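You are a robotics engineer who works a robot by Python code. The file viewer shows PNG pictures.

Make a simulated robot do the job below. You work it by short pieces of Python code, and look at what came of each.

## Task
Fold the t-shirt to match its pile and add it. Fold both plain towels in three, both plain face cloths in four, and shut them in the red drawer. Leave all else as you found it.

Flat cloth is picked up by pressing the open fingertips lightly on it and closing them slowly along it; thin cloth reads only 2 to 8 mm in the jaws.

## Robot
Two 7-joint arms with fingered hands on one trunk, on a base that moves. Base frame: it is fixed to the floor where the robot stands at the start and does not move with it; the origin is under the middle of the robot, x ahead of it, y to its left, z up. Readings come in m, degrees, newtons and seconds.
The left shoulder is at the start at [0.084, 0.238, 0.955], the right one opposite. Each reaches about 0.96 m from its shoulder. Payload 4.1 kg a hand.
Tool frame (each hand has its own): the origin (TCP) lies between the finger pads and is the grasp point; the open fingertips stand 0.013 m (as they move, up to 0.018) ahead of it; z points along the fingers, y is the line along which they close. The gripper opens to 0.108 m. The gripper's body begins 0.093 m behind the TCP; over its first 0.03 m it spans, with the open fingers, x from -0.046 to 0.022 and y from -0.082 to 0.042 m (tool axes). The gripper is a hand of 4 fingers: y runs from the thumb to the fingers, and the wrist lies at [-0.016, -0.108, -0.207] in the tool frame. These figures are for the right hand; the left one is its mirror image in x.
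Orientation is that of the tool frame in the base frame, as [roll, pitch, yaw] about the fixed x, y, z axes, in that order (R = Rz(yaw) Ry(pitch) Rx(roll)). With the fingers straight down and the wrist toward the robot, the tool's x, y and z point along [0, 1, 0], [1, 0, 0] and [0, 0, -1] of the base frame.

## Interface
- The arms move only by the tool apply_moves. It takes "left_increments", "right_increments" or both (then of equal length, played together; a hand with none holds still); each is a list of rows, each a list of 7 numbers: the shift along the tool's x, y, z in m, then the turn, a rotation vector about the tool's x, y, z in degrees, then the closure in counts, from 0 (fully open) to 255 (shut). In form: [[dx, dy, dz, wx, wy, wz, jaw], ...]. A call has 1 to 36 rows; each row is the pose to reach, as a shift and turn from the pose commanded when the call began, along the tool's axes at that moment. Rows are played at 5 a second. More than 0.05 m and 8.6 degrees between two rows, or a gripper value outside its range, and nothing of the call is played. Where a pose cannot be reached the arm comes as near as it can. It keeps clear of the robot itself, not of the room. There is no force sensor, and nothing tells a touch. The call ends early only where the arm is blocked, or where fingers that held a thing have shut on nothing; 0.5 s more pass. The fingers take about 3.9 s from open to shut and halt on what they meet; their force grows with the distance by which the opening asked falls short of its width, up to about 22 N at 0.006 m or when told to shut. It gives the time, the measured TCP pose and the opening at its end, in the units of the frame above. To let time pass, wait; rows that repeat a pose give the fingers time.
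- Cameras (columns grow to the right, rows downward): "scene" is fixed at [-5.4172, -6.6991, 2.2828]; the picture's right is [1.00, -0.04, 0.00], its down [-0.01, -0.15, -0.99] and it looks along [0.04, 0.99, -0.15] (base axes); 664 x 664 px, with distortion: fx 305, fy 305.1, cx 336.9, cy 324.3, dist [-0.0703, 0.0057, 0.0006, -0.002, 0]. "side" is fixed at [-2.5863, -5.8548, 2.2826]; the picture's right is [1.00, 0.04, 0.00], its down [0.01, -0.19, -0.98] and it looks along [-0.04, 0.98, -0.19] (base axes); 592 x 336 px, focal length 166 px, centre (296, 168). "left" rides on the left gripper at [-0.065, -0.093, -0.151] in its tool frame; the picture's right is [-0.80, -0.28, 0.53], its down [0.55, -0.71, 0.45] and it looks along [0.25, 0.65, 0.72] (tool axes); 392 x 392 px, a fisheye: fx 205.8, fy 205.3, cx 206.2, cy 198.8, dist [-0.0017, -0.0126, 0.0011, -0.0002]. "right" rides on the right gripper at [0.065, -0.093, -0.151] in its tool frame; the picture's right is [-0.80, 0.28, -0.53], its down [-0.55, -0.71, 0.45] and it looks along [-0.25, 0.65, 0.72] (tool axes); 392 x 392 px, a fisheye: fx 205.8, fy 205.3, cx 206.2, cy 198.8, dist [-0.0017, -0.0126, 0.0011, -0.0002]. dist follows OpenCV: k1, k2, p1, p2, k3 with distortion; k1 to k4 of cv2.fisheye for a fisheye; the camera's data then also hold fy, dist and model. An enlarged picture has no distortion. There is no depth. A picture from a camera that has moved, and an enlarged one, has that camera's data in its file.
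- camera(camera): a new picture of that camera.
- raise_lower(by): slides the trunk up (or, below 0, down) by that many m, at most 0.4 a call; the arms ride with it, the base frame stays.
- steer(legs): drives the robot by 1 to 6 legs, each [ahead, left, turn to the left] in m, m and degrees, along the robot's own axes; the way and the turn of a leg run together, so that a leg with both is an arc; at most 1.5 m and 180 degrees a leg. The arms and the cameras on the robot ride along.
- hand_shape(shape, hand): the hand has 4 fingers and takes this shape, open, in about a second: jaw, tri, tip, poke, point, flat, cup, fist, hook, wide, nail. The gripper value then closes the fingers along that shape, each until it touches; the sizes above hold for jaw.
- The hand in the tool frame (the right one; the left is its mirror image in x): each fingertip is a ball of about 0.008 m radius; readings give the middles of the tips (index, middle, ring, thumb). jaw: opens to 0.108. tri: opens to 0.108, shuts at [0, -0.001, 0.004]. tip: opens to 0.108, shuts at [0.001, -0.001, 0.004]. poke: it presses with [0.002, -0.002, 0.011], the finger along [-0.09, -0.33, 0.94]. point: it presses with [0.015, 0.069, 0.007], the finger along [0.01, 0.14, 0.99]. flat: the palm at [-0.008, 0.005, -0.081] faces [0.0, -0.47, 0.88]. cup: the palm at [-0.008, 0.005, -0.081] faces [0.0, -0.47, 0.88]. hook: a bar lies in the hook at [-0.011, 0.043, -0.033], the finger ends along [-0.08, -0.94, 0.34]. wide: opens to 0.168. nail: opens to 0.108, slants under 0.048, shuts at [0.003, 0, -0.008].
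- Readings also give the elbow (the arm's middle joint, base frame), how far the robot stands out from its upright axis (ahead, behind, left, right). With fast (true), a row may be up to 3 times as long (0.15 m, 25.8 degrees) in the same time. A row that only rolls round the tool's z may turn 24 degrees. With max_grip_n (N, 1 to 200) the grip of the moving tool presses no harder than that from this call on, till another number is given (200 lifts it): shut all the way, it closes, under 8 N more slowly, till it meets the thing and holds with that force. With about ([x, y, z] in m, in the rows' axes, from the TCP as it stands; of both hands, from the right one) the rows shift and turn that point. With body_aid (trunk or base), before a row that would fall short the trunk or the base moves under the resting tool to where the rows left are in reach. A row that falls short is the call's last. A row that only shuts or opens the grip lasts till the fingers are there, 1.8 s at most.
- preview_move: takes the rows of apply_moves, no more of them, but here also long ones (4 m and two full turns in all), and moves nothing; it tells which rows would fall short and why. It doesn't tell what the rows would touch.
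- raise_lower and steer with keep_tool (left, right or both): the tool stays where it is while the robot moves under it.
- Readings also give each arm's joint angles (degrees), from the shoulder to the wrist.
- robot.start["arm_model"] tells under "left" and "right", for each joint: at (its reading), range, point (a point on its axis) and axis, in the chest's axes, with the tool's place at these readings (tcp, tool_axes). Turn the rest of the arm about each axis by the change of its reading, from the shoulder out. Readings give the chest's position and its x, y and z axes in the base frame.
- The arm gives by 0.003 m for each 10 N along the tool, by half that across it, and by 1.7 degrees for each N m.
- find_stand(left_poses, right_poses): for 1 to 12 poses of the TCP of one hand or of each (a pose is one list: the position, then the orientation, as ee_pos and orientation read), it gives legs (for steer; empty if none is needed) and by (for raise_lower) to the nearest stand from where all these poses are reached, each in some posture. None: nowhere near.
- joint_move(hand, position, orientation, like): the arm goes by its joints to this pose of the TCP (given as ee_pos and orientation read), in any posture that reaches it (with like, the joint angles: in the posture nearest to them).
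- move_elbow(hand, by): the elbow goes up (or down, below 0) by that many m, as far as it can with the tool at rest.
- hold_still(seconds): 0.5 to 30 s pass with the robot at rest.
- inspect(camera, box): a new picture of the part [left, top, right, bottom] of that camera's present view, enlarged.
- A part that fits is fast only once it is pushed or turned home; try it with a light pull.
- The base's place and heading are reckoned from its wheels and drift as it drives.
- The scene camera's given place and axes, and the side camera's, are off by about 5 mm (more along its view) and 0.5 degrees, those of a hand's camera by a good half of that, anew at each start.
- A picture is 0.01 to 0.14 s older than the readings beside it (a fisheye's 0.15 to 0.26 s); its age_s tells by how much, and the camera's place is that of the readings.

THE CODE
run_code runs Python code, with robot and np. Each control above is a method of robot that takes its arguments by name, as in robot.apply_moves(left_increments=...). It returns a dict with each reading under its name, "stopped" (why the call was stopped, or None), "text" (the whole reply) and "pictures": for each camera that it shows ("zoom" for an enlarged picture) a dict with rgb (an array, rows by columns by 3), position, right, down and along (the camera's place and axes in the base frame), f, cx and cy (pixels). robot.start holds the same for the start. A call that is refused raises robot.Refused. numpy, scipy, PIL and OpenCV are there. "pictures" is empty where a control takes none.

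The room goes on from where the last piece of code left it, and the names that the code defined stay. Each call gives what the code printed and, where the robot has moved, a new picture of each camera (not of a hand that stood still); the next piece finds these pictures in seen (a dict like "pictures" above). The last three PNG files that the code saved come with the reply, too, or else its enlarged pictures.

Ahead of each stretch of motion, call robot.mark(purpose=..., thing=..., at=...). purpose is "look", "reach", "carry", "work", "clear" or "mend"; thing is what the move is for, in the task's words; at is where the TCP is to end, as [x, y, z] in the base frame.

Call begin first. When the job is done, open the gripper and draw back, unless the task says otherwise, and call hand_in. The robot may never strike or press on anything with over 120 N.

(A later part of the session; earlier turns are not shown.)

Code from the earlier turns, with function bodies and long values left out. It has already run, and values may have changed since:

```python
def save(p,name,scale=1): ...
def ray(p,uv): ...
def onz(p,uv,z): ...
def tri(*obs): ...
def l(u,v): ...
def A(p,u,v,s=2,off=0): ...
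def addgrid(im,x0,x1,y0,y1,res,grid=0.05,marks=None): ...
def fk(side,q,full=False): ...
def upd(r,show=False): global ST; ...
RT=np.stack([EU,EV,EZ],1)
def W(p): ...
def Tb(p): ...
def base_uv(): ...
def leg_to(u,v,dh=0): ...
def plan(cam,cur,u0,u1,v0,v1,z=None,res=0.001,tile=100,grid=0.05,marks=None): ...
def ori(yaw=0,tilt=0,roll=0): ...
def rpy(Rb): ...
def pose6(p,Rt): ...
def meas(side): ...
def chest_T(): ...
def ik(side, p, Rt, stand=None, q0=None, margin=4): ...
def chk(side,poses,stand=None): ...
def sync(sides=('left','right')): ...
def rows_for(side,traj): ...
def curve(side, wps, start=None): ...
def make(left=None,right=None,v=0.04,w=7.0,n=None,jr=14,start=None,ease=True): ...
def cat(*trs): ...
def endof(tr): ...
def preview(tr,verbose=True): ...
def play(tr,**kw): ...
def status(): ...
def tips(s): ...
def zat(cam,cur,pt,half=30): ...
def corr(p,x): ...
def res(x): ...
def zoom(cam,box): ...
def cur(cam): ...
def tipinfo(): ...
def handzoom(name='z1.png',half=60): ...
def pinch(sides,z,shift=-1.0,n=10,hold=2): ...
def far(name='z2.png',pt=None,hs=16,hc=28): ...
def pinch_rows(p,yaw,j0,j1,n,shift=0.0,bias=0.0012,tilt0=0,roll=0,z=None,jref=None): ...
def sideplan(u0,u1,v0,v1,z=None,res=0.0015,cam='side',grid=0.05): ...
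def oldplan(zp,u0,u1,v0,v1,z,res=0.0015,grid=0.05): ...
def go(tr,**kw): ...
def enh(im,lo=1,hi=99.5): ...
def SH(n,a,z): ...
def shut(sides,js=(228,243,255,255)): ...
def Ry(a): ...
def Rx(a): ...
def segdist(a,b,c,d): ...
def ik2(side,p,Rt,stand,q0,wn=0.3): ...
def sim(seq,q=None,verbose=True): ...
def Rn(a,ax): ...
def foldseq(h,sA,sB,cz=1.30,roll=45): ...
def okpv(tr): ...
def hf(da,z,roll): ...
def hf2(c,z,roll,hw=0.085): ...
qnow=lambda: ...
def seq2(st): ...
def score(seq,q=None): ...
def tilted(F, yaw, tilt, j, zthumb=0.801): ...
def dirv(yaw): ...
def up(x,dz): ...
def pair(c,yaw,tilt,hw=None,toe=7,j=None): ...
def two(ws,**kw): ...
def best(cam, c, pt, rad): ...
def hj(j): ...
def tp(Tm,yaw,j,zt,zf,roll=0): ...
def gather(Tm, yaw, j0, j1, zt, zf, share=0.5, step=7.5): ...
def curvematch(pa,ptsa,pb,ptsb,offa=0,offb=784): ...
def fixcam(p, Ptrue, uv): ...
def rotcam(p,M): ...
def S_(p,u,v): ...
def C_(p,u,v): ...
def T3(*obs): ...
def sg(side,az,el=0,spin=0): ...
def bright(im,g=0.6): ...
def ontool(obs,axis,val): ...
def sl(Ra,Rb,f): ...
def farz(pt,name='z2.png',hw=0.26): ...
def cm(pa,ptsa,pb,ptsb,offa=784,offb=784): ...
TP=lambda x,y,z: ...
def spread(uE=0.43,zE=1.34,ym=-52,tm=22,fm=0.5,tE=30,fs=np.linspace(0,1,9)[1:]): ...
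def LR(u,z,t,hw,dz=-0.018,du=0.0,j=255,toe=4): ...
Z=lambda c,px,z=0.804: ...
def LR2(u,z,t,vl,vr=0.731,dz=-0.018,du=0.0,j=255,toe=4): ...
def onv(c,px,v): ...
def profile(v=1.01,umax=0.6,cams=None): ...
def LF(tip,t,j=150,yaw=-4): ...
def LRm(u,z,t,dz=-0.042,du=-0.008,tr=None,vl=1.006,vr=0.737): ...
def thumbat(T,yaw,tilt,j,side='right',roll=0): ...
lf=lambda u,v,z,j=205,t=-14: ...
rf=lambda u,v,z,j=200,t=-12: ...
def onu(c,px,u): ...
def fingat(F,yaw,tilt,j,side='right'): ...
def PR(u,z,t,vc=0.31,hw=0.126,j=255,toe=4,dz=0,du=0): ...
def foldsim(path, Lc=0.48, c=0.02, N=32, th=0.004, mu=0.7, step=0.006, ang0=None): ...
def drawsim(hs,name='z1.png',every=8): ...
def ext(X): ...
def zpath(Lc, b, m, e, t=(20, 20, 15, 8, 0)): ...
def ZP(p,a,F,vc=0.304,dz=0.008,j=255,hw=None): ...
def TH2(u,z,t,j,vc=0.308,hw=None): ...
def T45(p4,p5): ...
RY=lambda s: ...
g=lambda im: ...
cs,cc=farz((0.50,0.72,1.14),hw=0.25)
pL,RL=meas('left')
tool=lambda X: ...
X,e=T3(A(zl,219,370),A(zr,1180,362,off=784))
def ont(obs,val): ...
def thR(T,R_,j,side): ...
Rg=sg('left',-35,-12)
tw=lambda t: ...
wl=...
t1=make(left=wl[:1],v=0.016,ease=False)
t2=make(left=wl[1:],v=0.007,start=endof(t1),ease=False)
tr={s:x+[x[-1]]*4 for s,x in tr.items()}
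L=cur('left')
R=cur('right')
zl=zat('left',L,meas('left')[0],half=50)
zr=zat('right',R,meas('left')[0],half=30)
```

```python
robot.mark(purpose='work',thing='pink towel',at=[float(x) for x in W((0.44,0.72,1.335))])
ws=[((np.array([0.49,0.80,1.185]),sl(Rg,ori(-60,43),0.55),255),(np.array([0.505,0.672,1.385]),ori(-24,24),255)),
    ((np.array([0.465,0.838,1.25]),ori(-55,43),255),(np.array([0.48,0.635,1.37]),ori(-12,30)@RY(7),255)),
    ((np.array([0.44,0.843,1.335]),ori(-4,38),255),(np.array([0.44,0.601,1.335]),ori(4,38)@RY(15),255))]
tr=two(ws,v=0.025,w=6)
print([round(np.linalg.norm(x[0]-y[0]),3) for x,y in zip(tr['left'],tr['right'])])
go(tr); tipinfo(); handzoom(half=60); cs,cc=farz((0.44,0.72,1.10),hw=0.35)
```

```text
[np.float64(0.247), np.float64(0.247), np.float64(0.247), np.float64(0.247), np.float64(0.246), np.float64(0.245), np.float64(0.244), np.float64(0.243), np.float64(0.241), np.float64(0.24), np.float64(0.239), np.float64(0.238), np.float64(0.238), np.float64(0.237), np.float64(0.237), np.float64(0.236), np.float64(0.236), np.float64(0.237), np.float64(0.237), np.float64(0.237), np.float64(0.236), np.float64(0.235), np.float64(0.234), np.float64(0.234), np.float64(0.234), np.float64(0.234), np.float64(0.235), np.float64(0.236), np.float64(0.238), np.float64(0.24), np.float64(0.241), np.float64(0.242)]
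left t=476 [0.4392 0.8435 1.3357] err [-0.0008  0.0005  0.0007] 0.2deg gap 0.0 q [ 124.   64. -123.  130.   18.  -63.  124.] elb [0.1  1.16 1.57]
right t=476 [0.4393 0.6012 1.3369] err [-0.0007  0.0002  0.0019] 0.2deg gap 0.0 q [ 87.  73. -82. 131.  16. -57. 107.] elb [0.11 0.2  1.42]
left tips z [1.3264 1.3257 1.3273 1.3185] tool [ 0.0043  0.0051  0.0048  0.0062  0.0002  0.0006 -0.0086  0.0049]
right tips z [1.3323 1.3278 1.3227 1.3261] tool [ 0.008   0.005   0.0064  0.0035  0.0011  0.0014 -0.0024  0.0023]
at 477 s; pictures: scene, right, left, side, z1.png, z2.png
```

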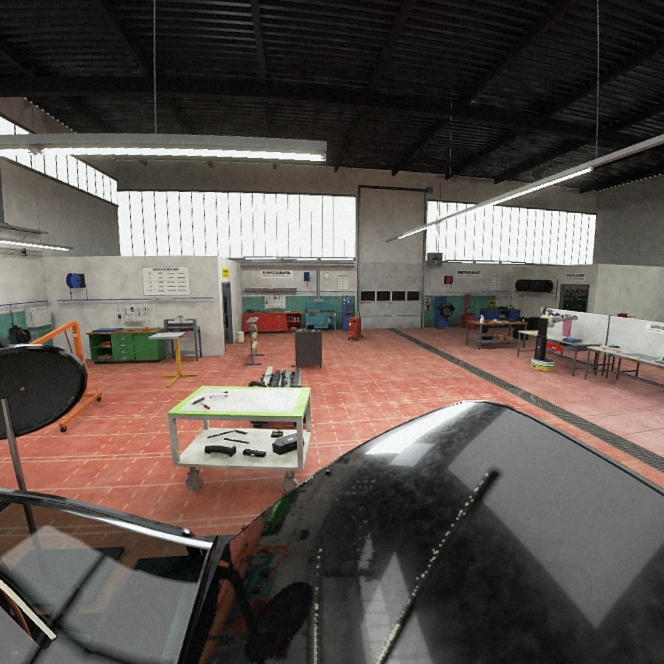

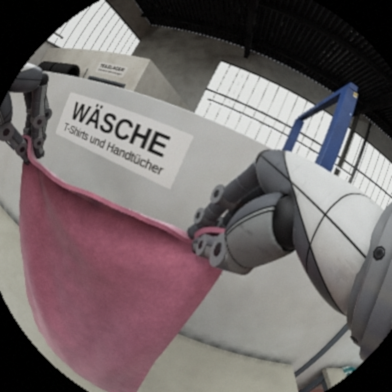

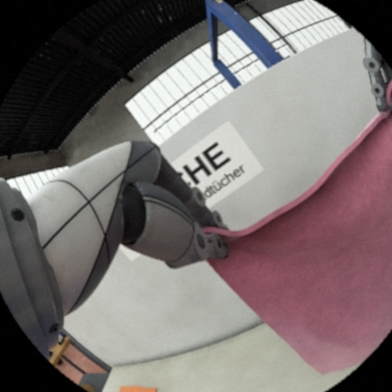

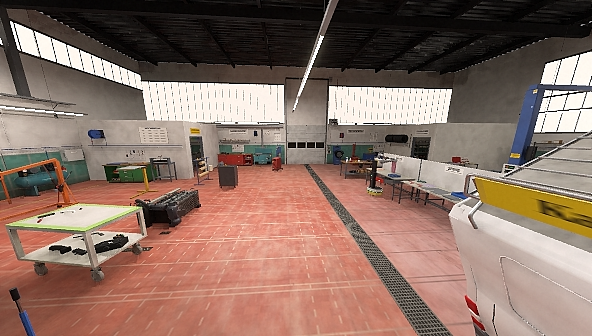

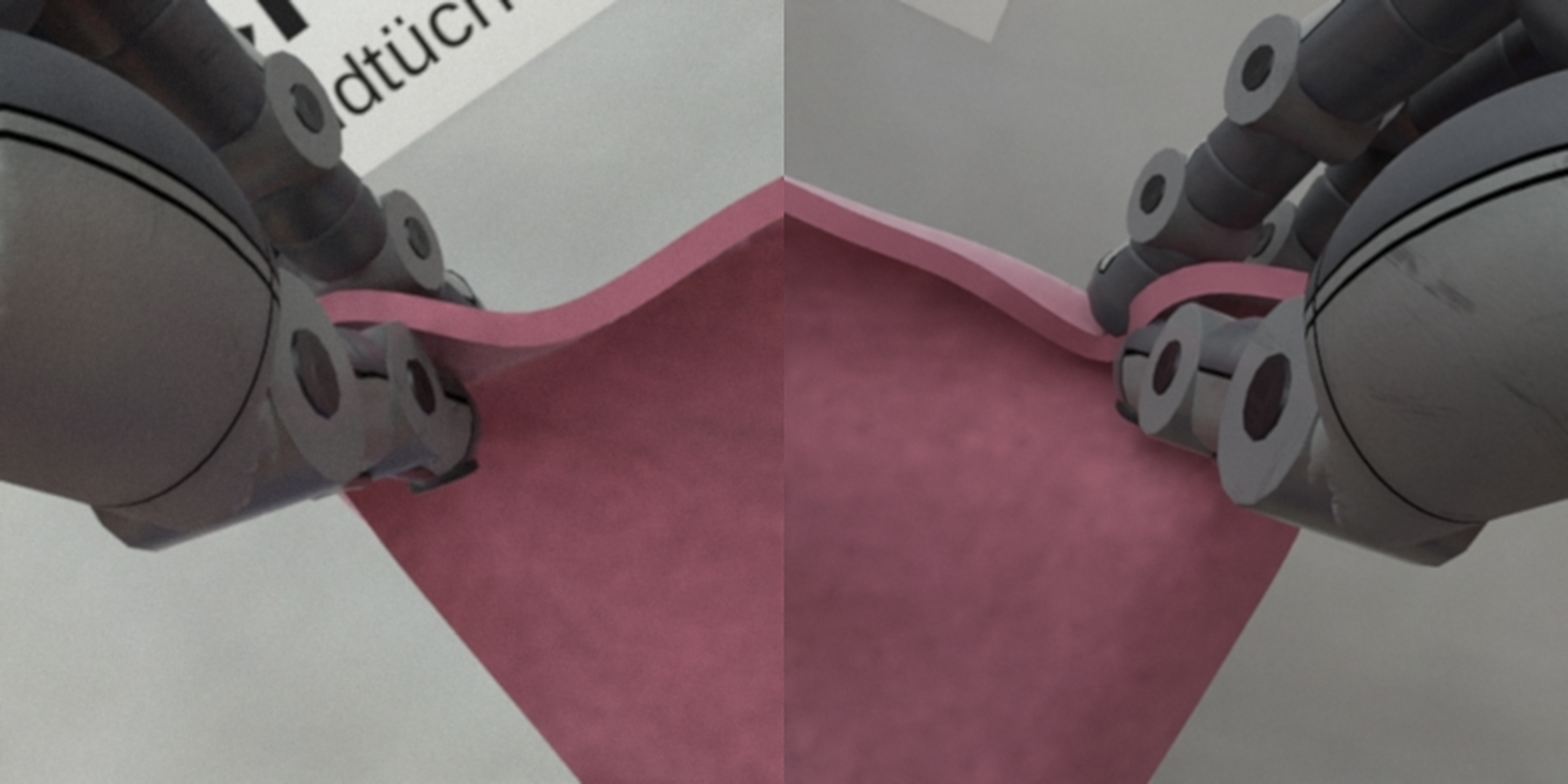

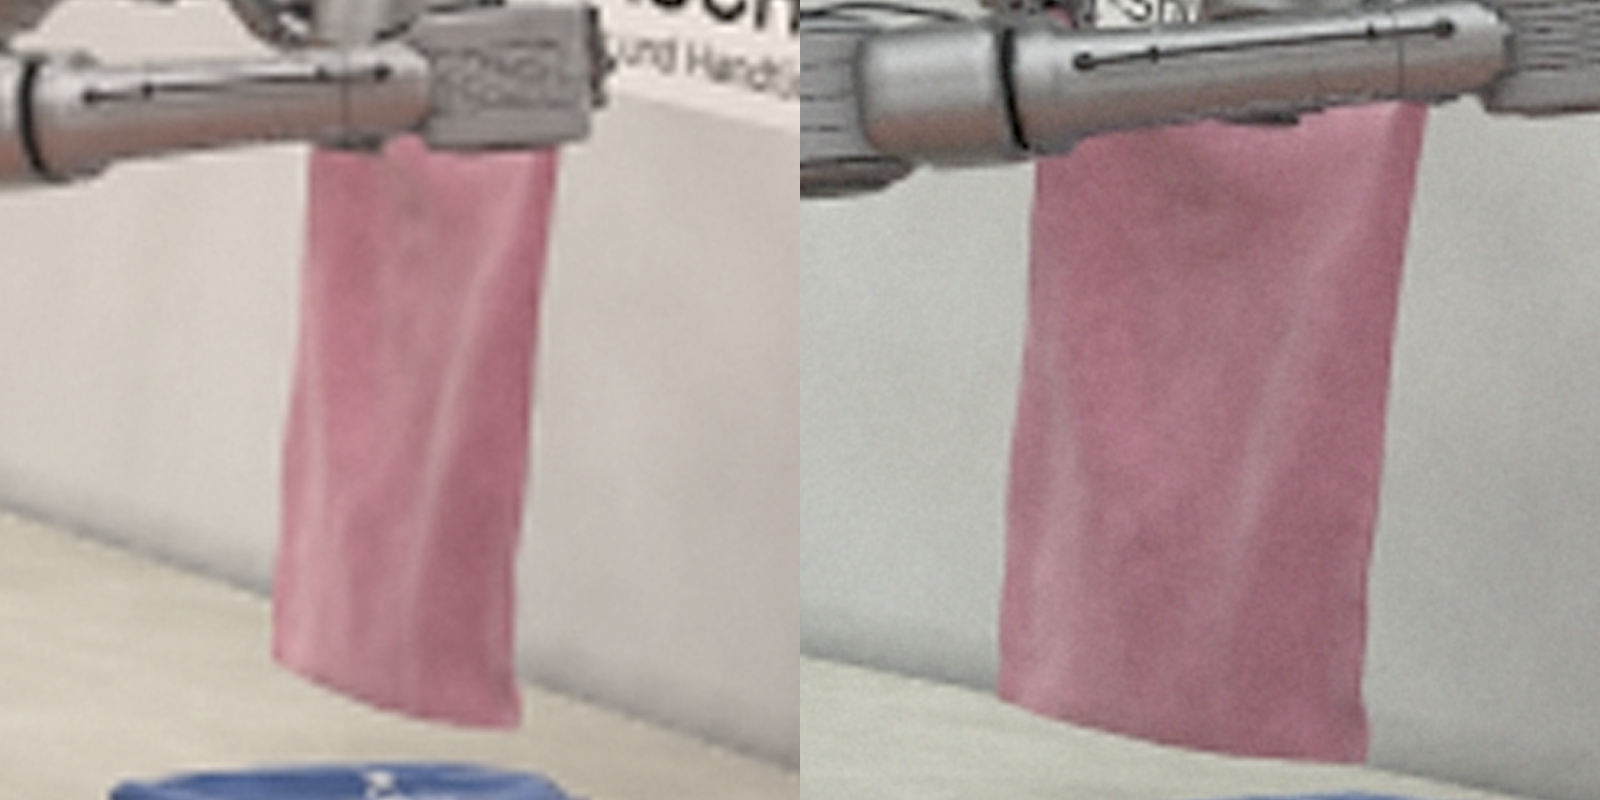

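```python
print(T3((cs,(275,657)),(cc,(1000,697))),T3((cs,(521,727)),(cc,(1368,762))))
print(onv(cs,(275,657),0.87),onv(cc,(1000,697),0.87),onv(cs,(521,727),0.573),onv(cc,(1368,762),0.573))
robot.mark(purpose='carry',thing='pink towel',at=[float(x) for x in W((-0.15,0.31,1.335))])
l1=leg_to(-0.76,0.72); print(l1)
r=upd(robot.steer(legs=[l1,[-0.06,-0.405,0.0]])); sync(); print(r['stopped'],base_uv()); status()
```

```text
(array([0.465, 0.867, 0.867]), [0.002, 0.002]) (array([0.49 , 0.614, 0.869]), [0.002, 0.002])
[0.466 0.87  0.869] [0.469 0.87  0.865] [0.46  0.573 0.88 ] [0.446 0.573 0.876]
[-0.5267415158315698, 0.0024558653027838065, -0.7000000000000002]
None (np.float64(-0.8155036911952006), np.float64(0.3124111067920007), np.float64(0.10000000000000053))
left t=483 [-0.1447  0.4263  1.3365] err [0. 0. 0.] 0.0deg gap 0.0 q [ 124.   64. -123.  130.   18.  -63.  123.] elb [-0.48  0.75  1.57]
right t=483 [-0.1467  0.184   1.3362] err [0. 0. 0.] 0.0deg gap 0.0 q [ 87.  73. -82. 131.  16. -57. 107.] elb [-0.49 -0.21  1.42]
at 483 s; pictures: scene, right, left, side
```

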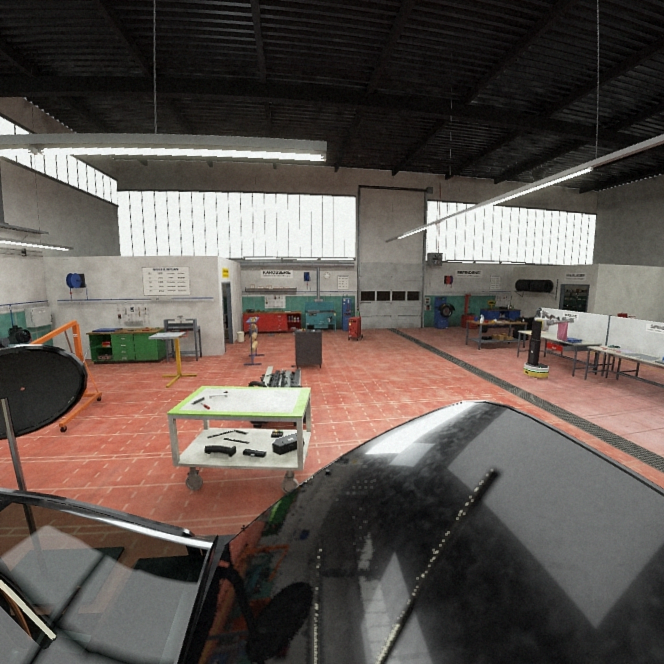

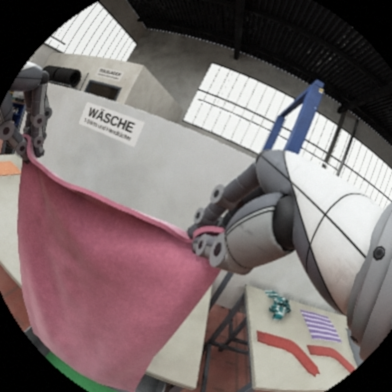

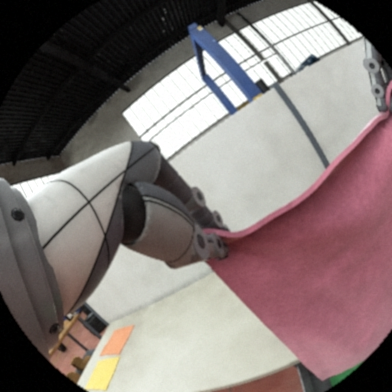

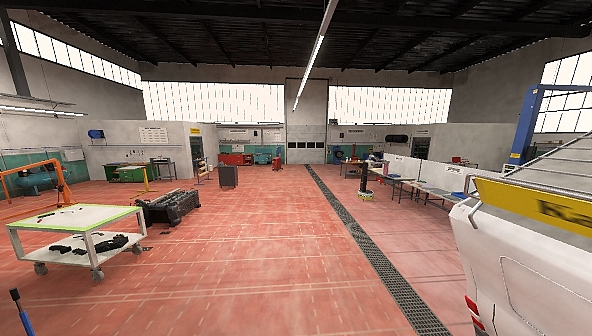

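```python
HWP=0.124
def PP(u,z,t,vc=0.308,dz=0.0,j=255,s=15,hw=None,du=0):
    hw=HWP if hw is None else hw
    return ((np.array([u+du/2,vc+hw,z-dz/2]),ori(-4,t),j),(np.array([u-du/2,vc-hw,z+dz/2]),ori(4,t)@RY(s),j))
full=two([PP(-0.18,1.26,30),PP(-0.228,1.16,20)]+[PP(-0.228+p[0],0.652+p[1],p[2]) for p in zpath(0.475,0.162,0.17,0.135)[1:]],v=0.04)
print(okpv(full))
robot.mark(purpose='carry',thing='pink towel',at=[float(x) for x in W((-0.228,0.308,1.16))])
tr=two([PP(-0.18,1.26,30),PP(-0.228,1.16,20)],v=0.022)
if okpv(full)[0]: go(tr)
```

```text
(True, 'every row is in reach\nleft ')
left t=489 [-0.2278  0.4318  1.1601] err [ 0.0002 -0.0002  0.0001] 0.3deg gap 0.0 q [ 112.   58. -128.  140.   17.  -69.  130.] elb [-0.44  0.74  1.51]
right t=489 [-0.2282  0.1846  1.1598] err [-0.0002  0.0006 -0.0002] 0.1deg gap 0.0 q [ 74.  71. -88. 140.  13. -62. 111.] elb [-0.48 -0.22  1.36]
at 489 s; pictures: scene, right, left, side
```

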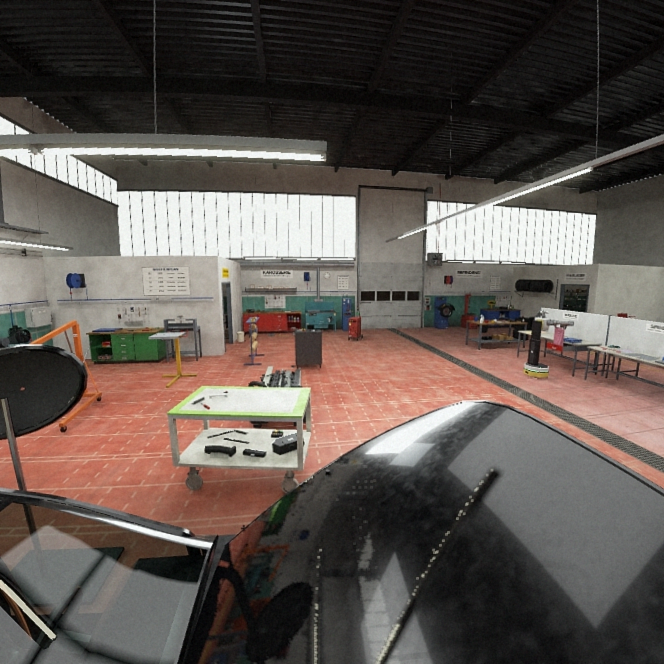

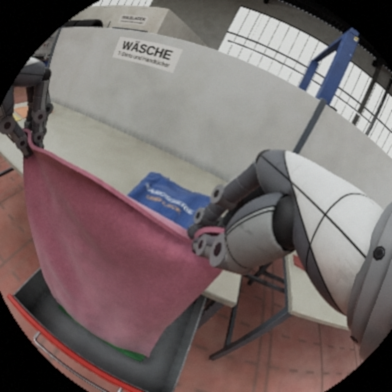

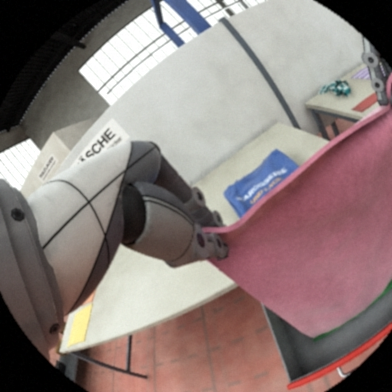

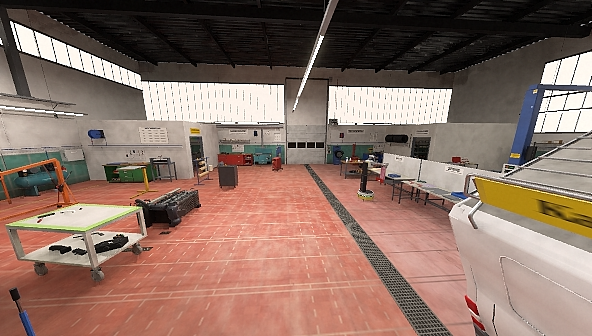

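```python
L=cur('left'); R=cur('right')
zl=zat('left',L,(-0.23,0.34,0.66),half=75); zr=zat('right',R,(-0.23,0.28,0.66),half=75)
save(bright(np.hstack([zl['rgb'],zr['rgb']])),'z0.png',2)
a_=plan('left',L,-0.36,-0.05,0.05,0.56,z=0.655); b_=plan('right',R,-0.36,-0.05,0.05,0.56,z=0.655)
save(bright(np.hstack([a_,b_])),'z1.png',1.5)
```

```text
at 491 s; pictures: z0.png, z1.png
```

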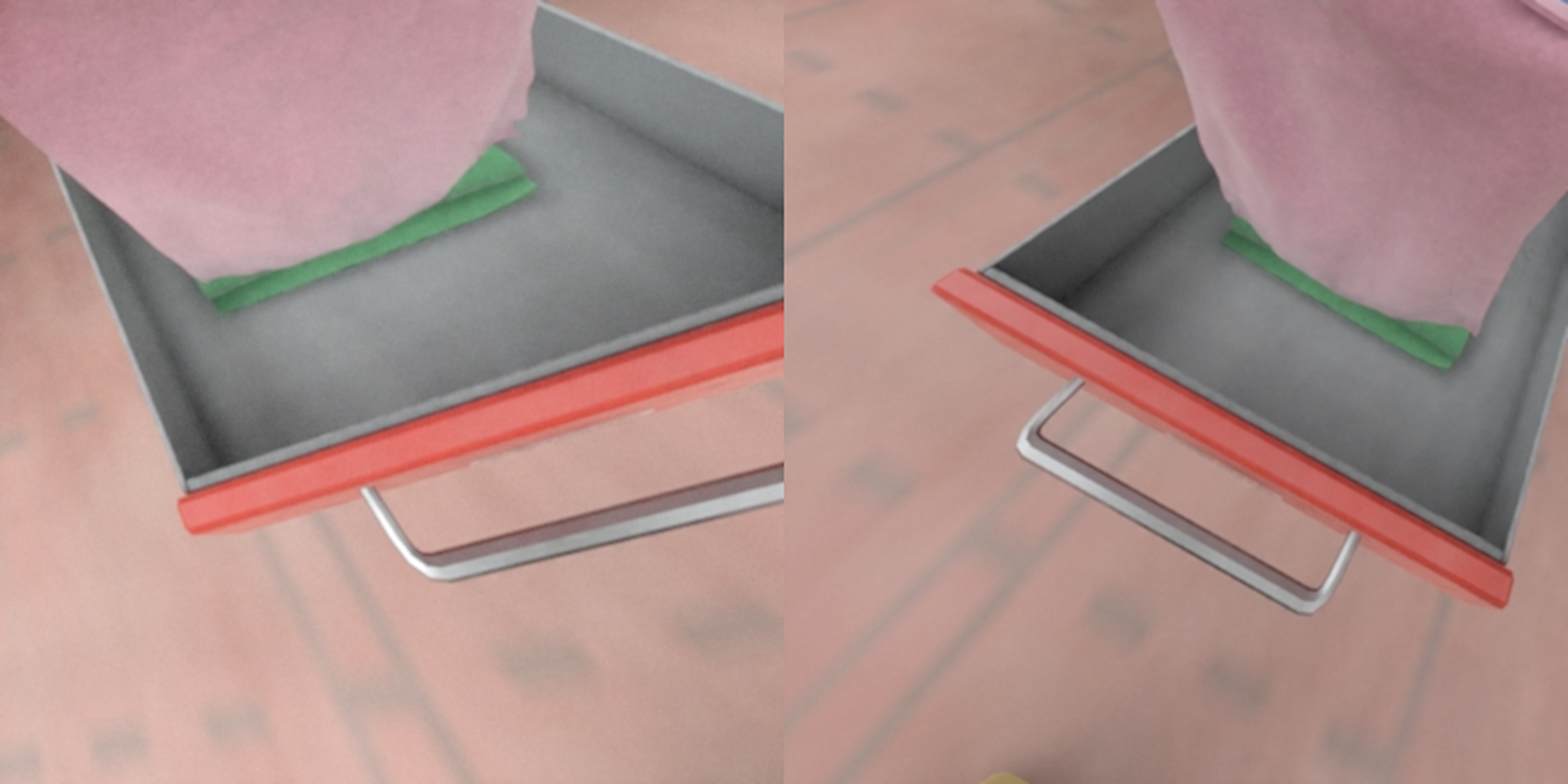

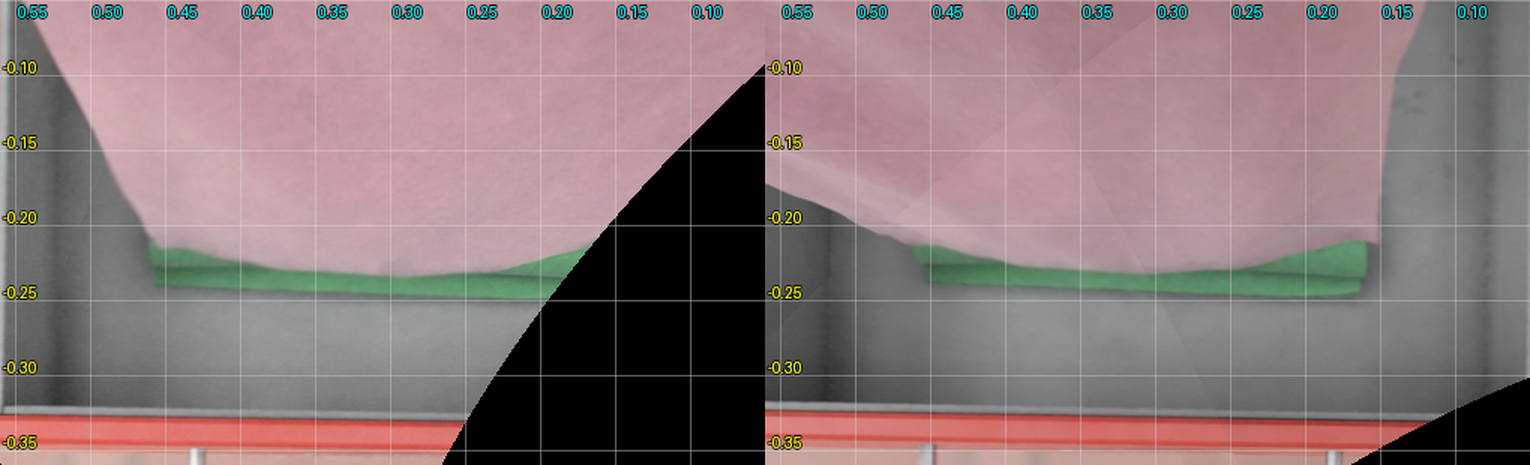

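```python
print(T3(A(zl,518,135),A(zr,1478,337,off=784)),T3(A(zl,205,283),A(zr,1235,213,off=784)))
robot.mark(purpose='work',thing='pink towel',at=[float(x) for x in W((-0.21,0.308,0.86))])
FZ=0.652; a=-0.230; Lc=0.476; b=0.162; m=0.170
zp=zpath(Lc,b,m,0.135); zp[0]=(0.002,Lc+0.01,20); zp[1]=(0.013,Lc-0.001,20); zp[2]=(0.05,Lc-0.033,20)
ZQ=lambda p,**k:PP(a+p[0],FZ+p[1],p[2],**k)
t1=two([ZQ(p) for p in zp[0:5]],v=0.018)
t2=two([ZQ(p) for p in zp[5:8]]+[ZQ((0.018,0.205,12))],v=0.018,start=endof(t1))
go(cat(t1,t2))
L=cur('left'); R=cur('right')
a_=plan('left',L,-0.36,0.0,0.05,0.56,z=0.66); b_=plan('right',R,-0.36,0.0,0.05,0.56,z=0.66)
save(bright(np.hstack([a_,b_])),'z1.png',1.5)
```

```text
(array([-0.221,  0.151,  0.688]), [0.0007, 0.0007]) (array([-0.223,  0.449,  0.692]), [0.0015, 0.0015])
left t=498 [-0.2118  0.4314  0.8567] err [ 0.0002 -0.0006 -0.0003] 0.2deg gap 0.0 q [  73.   41. -124.  107.   -2.  -63.  133.] elb [-0.39  0.71  1.26]
right t=498 [-0.2122  0.1838  0.8573] err [-0.0002 -0.0002  0.0003] 0.3deg gap 0.0 q [ 46.  52. -91. 105. -12. -45. 117.] elb [-0.49 -0.17  1.16]
at 498 s; pictures: scene, right, left, side, z1.png
```

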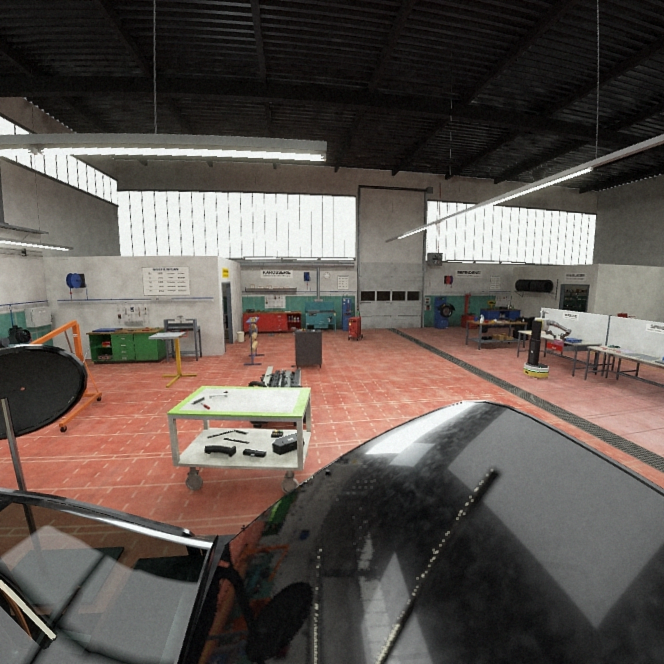

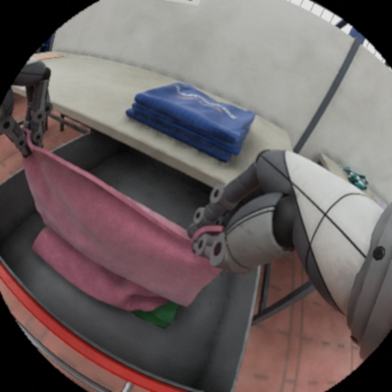

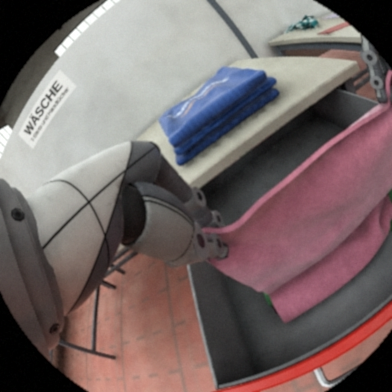

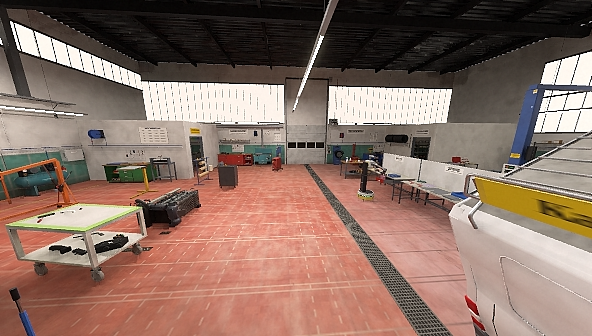

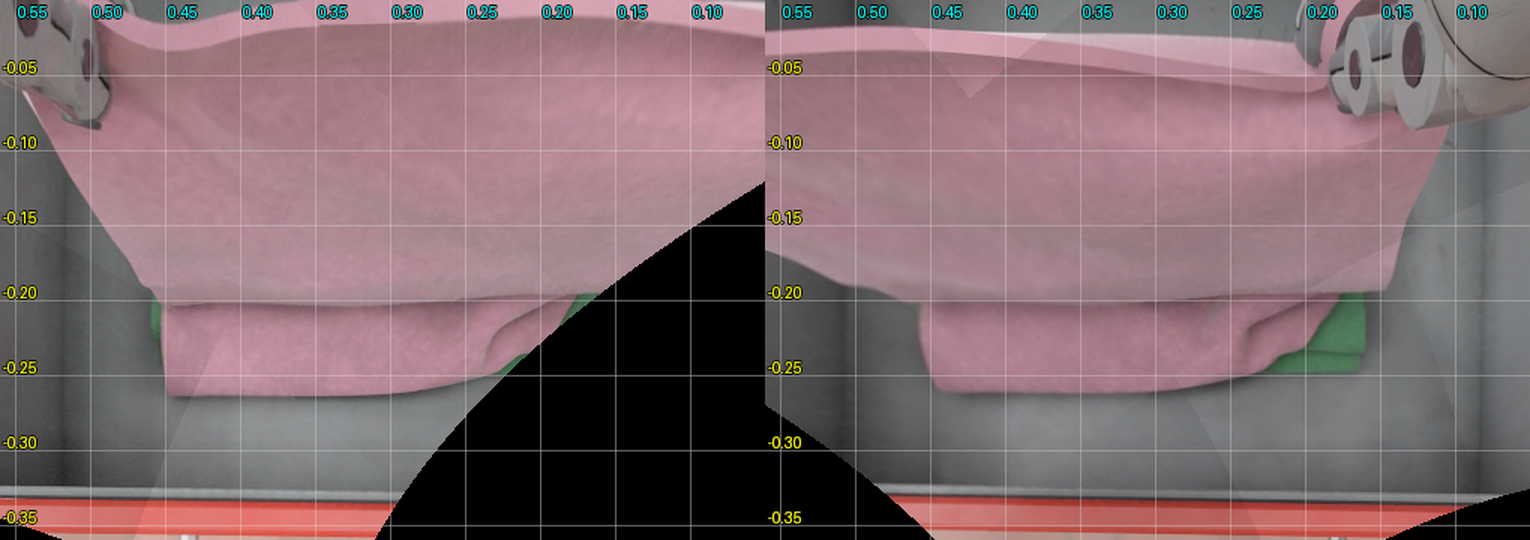

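```python
robot.mark(purpose='mend',thing='pink towel',at=[float(x) for x in W((-0.27,0.31,1.12))])
t1=two([PP(-0.17,0.93,14,0.31),PP(-0.15,1.03,16,0.31),PP(-0.195,1.125,14,0.311),PP(-0.245,1.15,8,0.312),PP(-0.275,1.135,5,0.312)],v=0.022)
print(okpv(t1)); go(t1)
```

```text
(True, 'every row is in reach\nleft ')
left t=503 [-0.2745  0.4364  1.1346] err [ 0.0005  0.0004 -0.0004] 0.4deg gap 0.0 q [ 110.   61. -121.  143.   34.  -64.  120.] elb [-0.44  0.76  1.5 ]
right t=503 [-0.2756  0.1889  1.1351] err [-0.0006  0.0009  0.0001] 0.2deg gap 0.0 q [ 80.  72. -91. 144.  32. -62. 109.] elb [-0.48 -0.21  1.38]
at 503 s; pictures: scene, right, left, side
```

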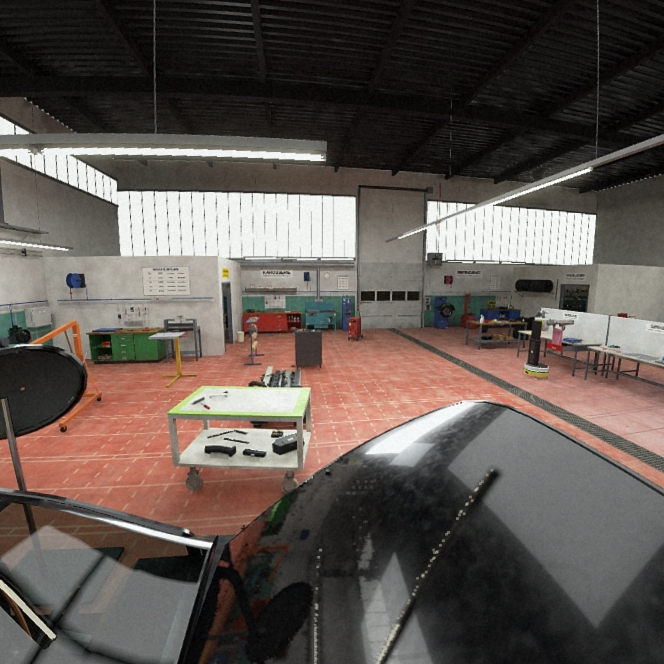

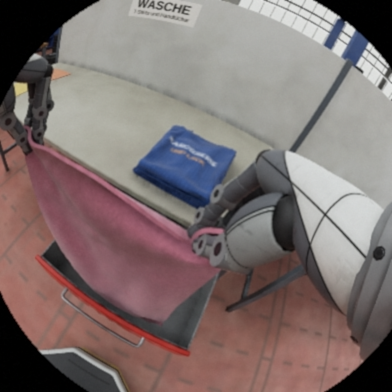

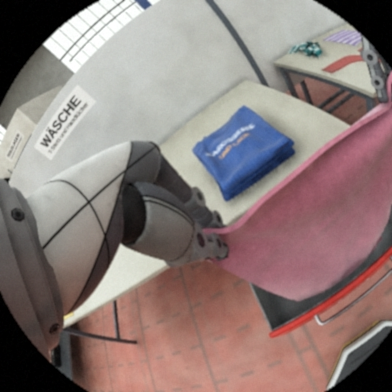

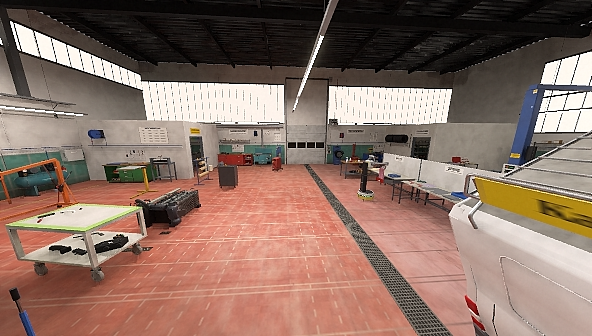

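```python
L=cur('left'); R=cur('right')
a_=plan('left',L,-0.36,-0.1,0.05,0.56,z=0.66); b_=plan('right',R,-0.36,-0.1,0.05,0.56,z=0.66)
save(bright(np.hstack([a_,b_])),'z1.png',1.5)
```

```text
at 506 s; pictures: z1.png
```

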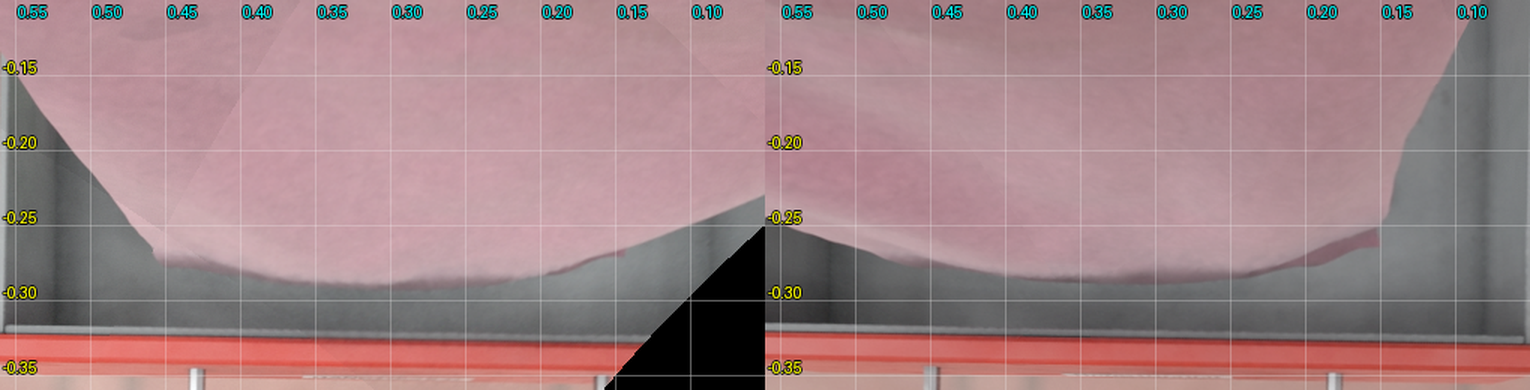

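```python
t1=two([PP(-0.27,1.117,6,0.312),PP(-0.245,1.113,9,0.312),PP(-0.21,1.109,13,0.312),PP(-0.172,1.099,17,0.312),PP(-0.14,1.08,20,0.312)],v=0.012)
go(t1)
L=cur('left'); R=cur('right')
a_=plan('left',L,-0.36,-0.1,0.05,0.56,z=0.655); b_=plan('right',R,-0.36,-0.1,0.05,0.56,z=0.655)
save(bright(np.hstack([a_,b_])),'z1.png',1.5)
zl=zat('left',L,(-0.23,0.34,0.66),half=60); zr=zat('right',R,(-0.23,0.28,0.66),half=60)
save(bright(np.hstack([zl['rgb'],zr['rgb']])),'z0.png',2)
```

```text
left t=510 [-0.1403  0.4363  1.08  ] err [-0.0003  0.0003  0.    ] 0.2deg gap 0.0 q [  95.   54. -120.  120.   11.  -61.  124.] elb [-0.4   0.74  1.42]
right t=510 [-0.1402  0.1889  1.0801] err [-0.0002  0.0009  0.0001] 0.5deg gap 0.0 q [ 68.  62. -89. 119.   7. -50. 110.] elb [-0.45 -0.19  1.3 ]
at 511 s; pictures: scene, right, left, side, z1.png, z0.png
```

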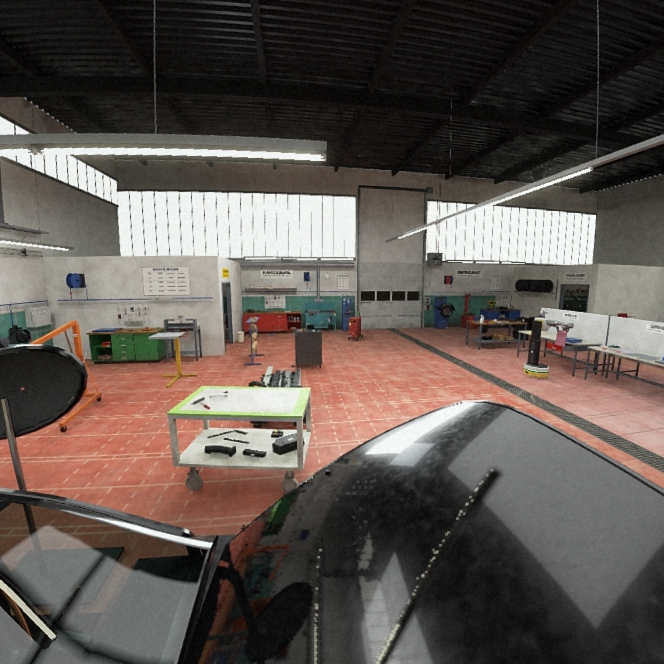

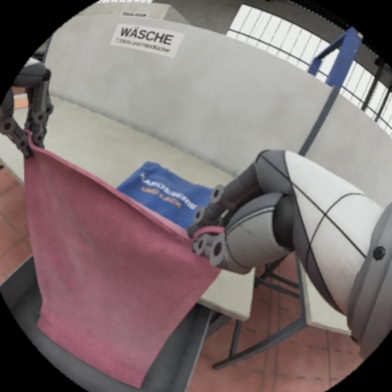

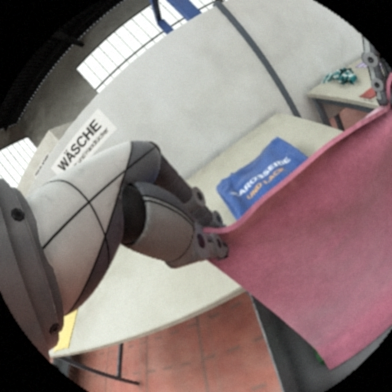

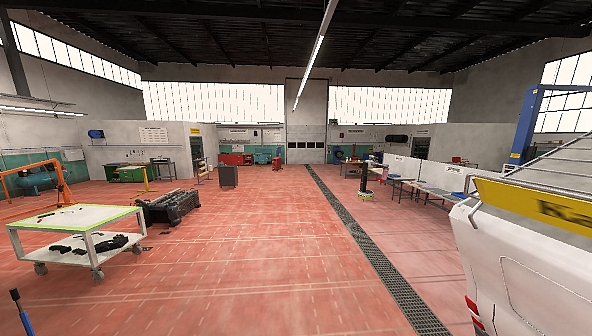

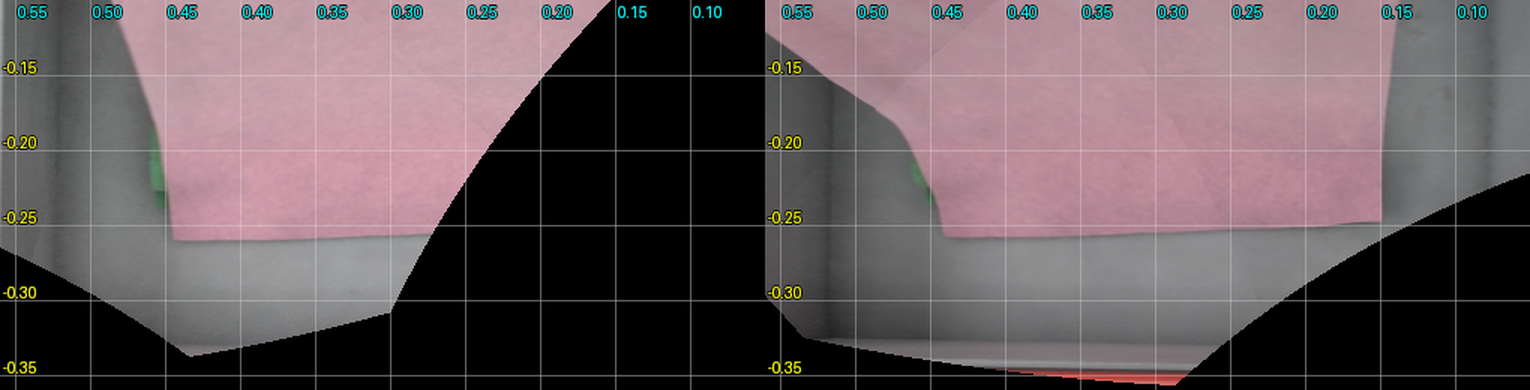

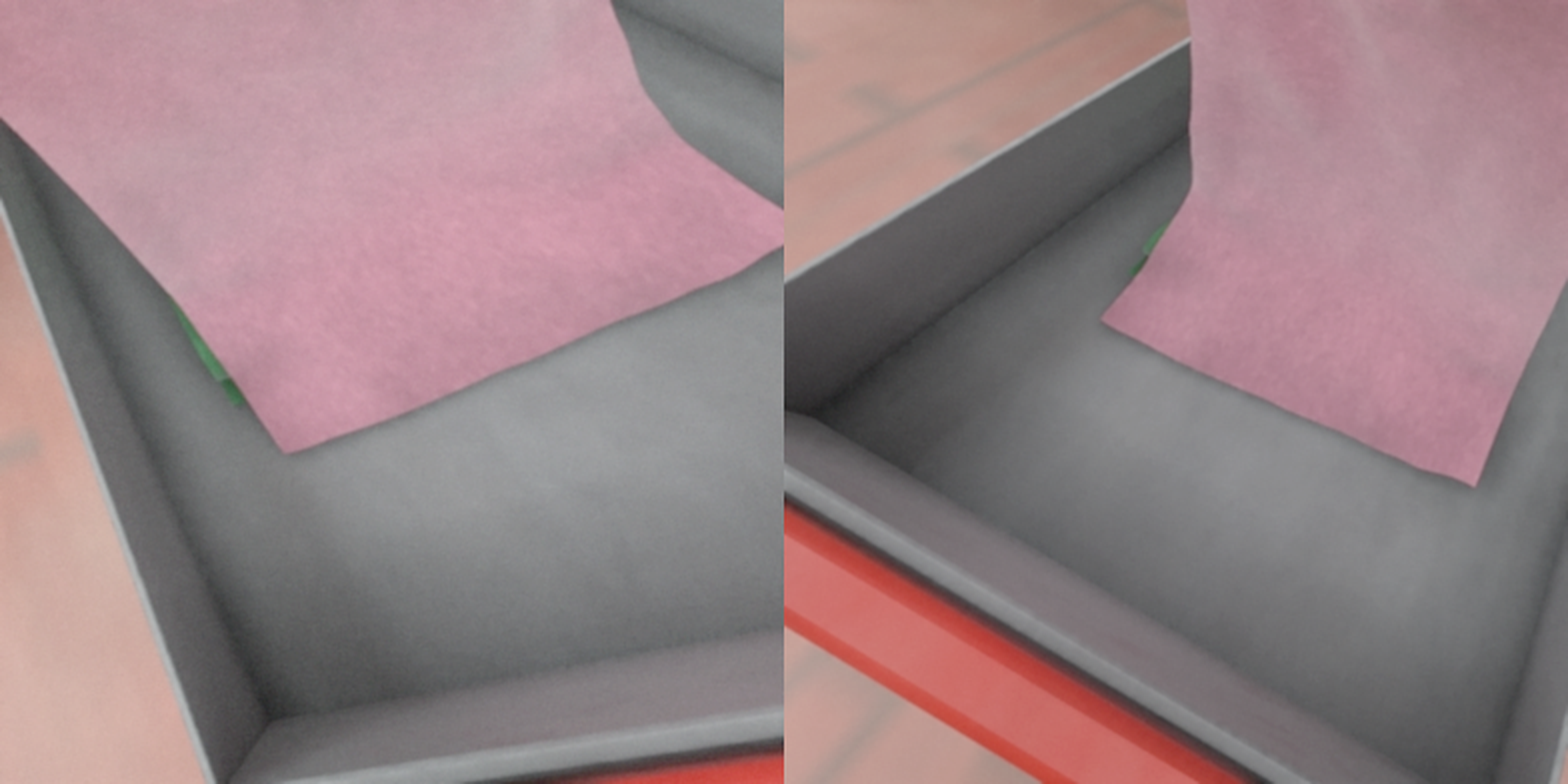

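```python
robot.mark(purpose='work',thing='pink towel',at=[float(x) for x in W((-0.22,0.308,0.86))])
a=-0.239; Lc=0.472; zp=zpath(Lc,b,m,0.135)
k=dict(vc=0.311,dz=-0.005)
t1=two([PP(-0.122,1.081,20,0.313,dz=-0.006),PP(-0.10,1.04,20,0.312,dz=-0.005),ZQ(zp[4],**k)],v=0.015)
t2=two([ZQ(p,**k) for p in zp[5:8]]+[ZQ((0.018,0.200,12),**k)],v=0.018,start=endof(t1))
go(cat(t1,t2))
L=cur('left'); R=cur('right')
a_=plan('left',L,-0.36,0.0,0.05,0.56,z=0.658); b_=plan('right',R,-0.36,0.0,0.05,0.56,z=0.658)
save(bright(np.hstack([a_,b_])),'z1.png',1.5)
```

```text
left t=517 [-0.221   0.4352  0.8542] err [ 0.      0.0002 -0.0003] 0.1deg gap 0.0 q [  72.   42. -123.  108.   -3.  -64.  132.] elb [-0.39  0.72  1.26]
right t=517 [-0.2216  0.1876  0.8494] err [-0.0006  0.0006 -0.0001] 0.2deg gap 0.0 q [ 45.  51. -91. 105. -13. -46. 116.] elb [-0.49 -0.17  1.16]
at 517 s; pictures: scene, right, left, side, z1.png
```

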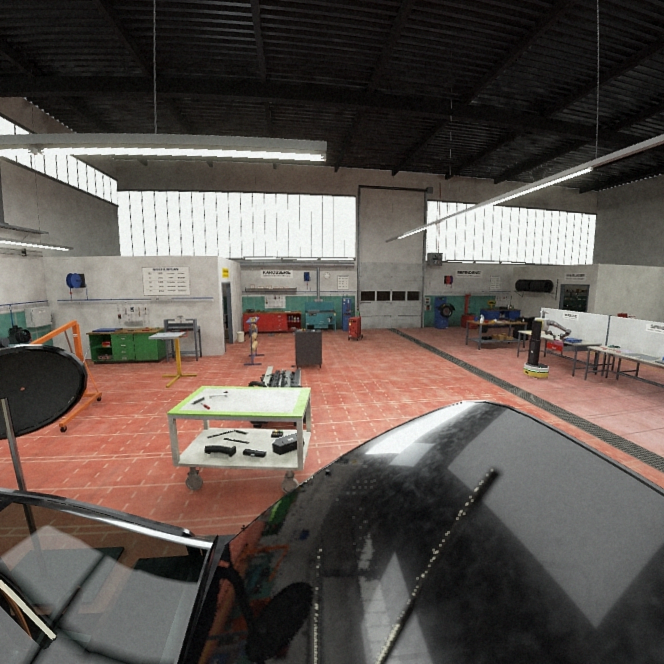

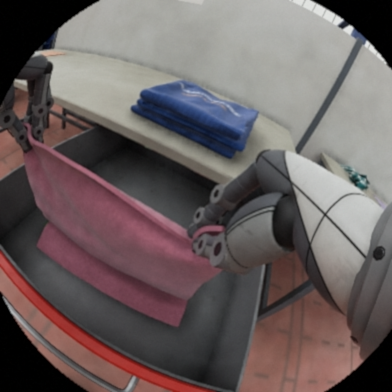

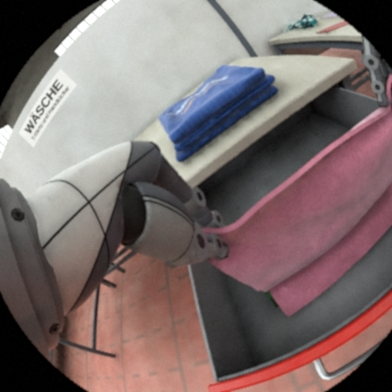

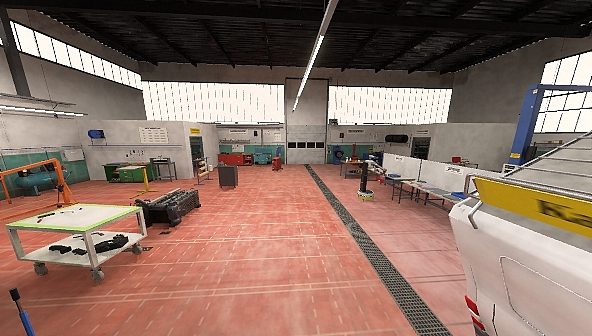

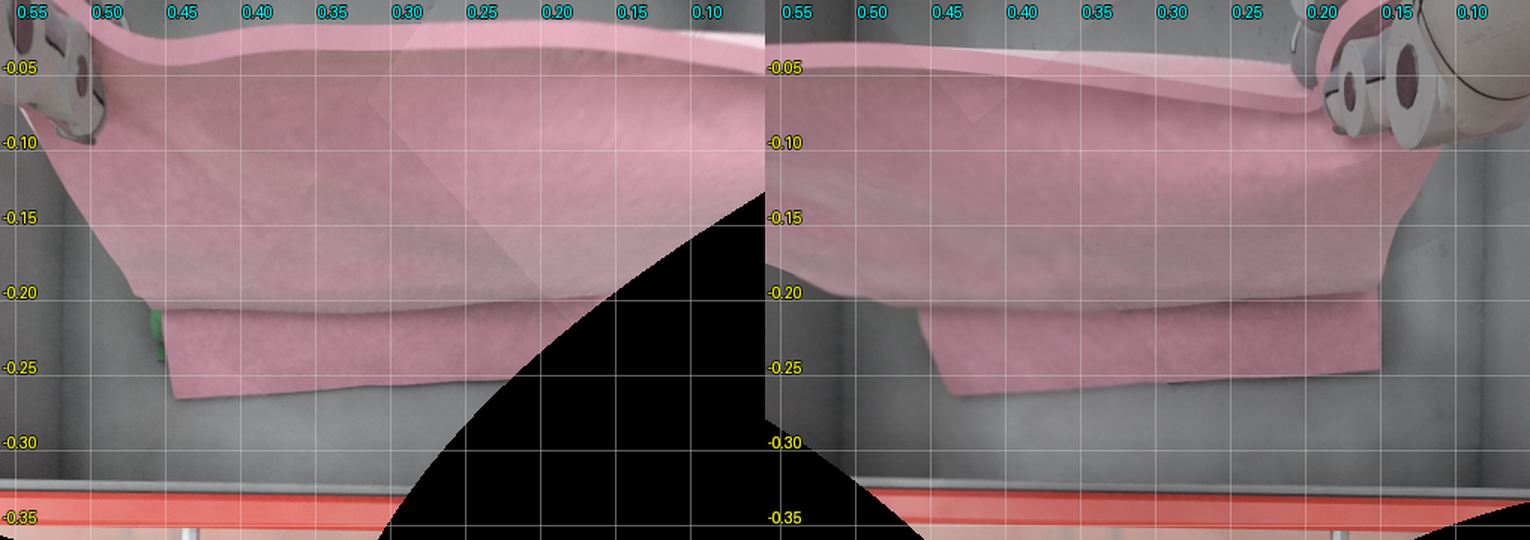

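```python
robot.mark(purpose='work',thing='pink towel',at=[float(x) for x in W((-0.128,0.305,0.69))])
a=-0.257; k=dict(vc=0.305,dz=-0.003,du=-0.008)
t1=two([ZQ(p,**k) for p in [(-0.002,0.166,9),(-0.031,0.135,8)]],v=0.018)
t2=two([ZQ(p,**k) for p in [(0.004,0.126,6),(0.054,0.101,3),(0.099,0.065,0),(0.128,0.04,-2)]],v=0.016,start=endof(t1))
go(cat(t1,t2))
L=cur('left'); R=cur('right')
a_=plan('left',L,-0.33,0.0,0.08,0.53,z=0.664); b_=plan('right',R,-0.33,0.0,0.08,0.53,z=0.664)
save(bright(np.hstack([a_,b_])),'z1.png',1.7)
save(bright(np.hstack([L['rgb'],R['rgb']])),'z0.png',2)
```

```text
left t=522 [-0.1316  0.4288  0.694 ] err [ 0.0014 -0.0002  0.0005] 0.2deg gap 0.0 q [  62.   24. -123.   62.   17.  -30.  120.] elb [-0.4   0.62  1.16]
right t=522 [-0.1243  0.1811  0.6912] err [0.0007 0.0001 0.0007] 0.2deg gap 0.0 q [  50.   29. -100.   56.   10.  -15.  109.] elb [-0.44 -0.05  1.1 ]
at 523 s; pictures: scene, right, left, side, z1.png, z0.png
```

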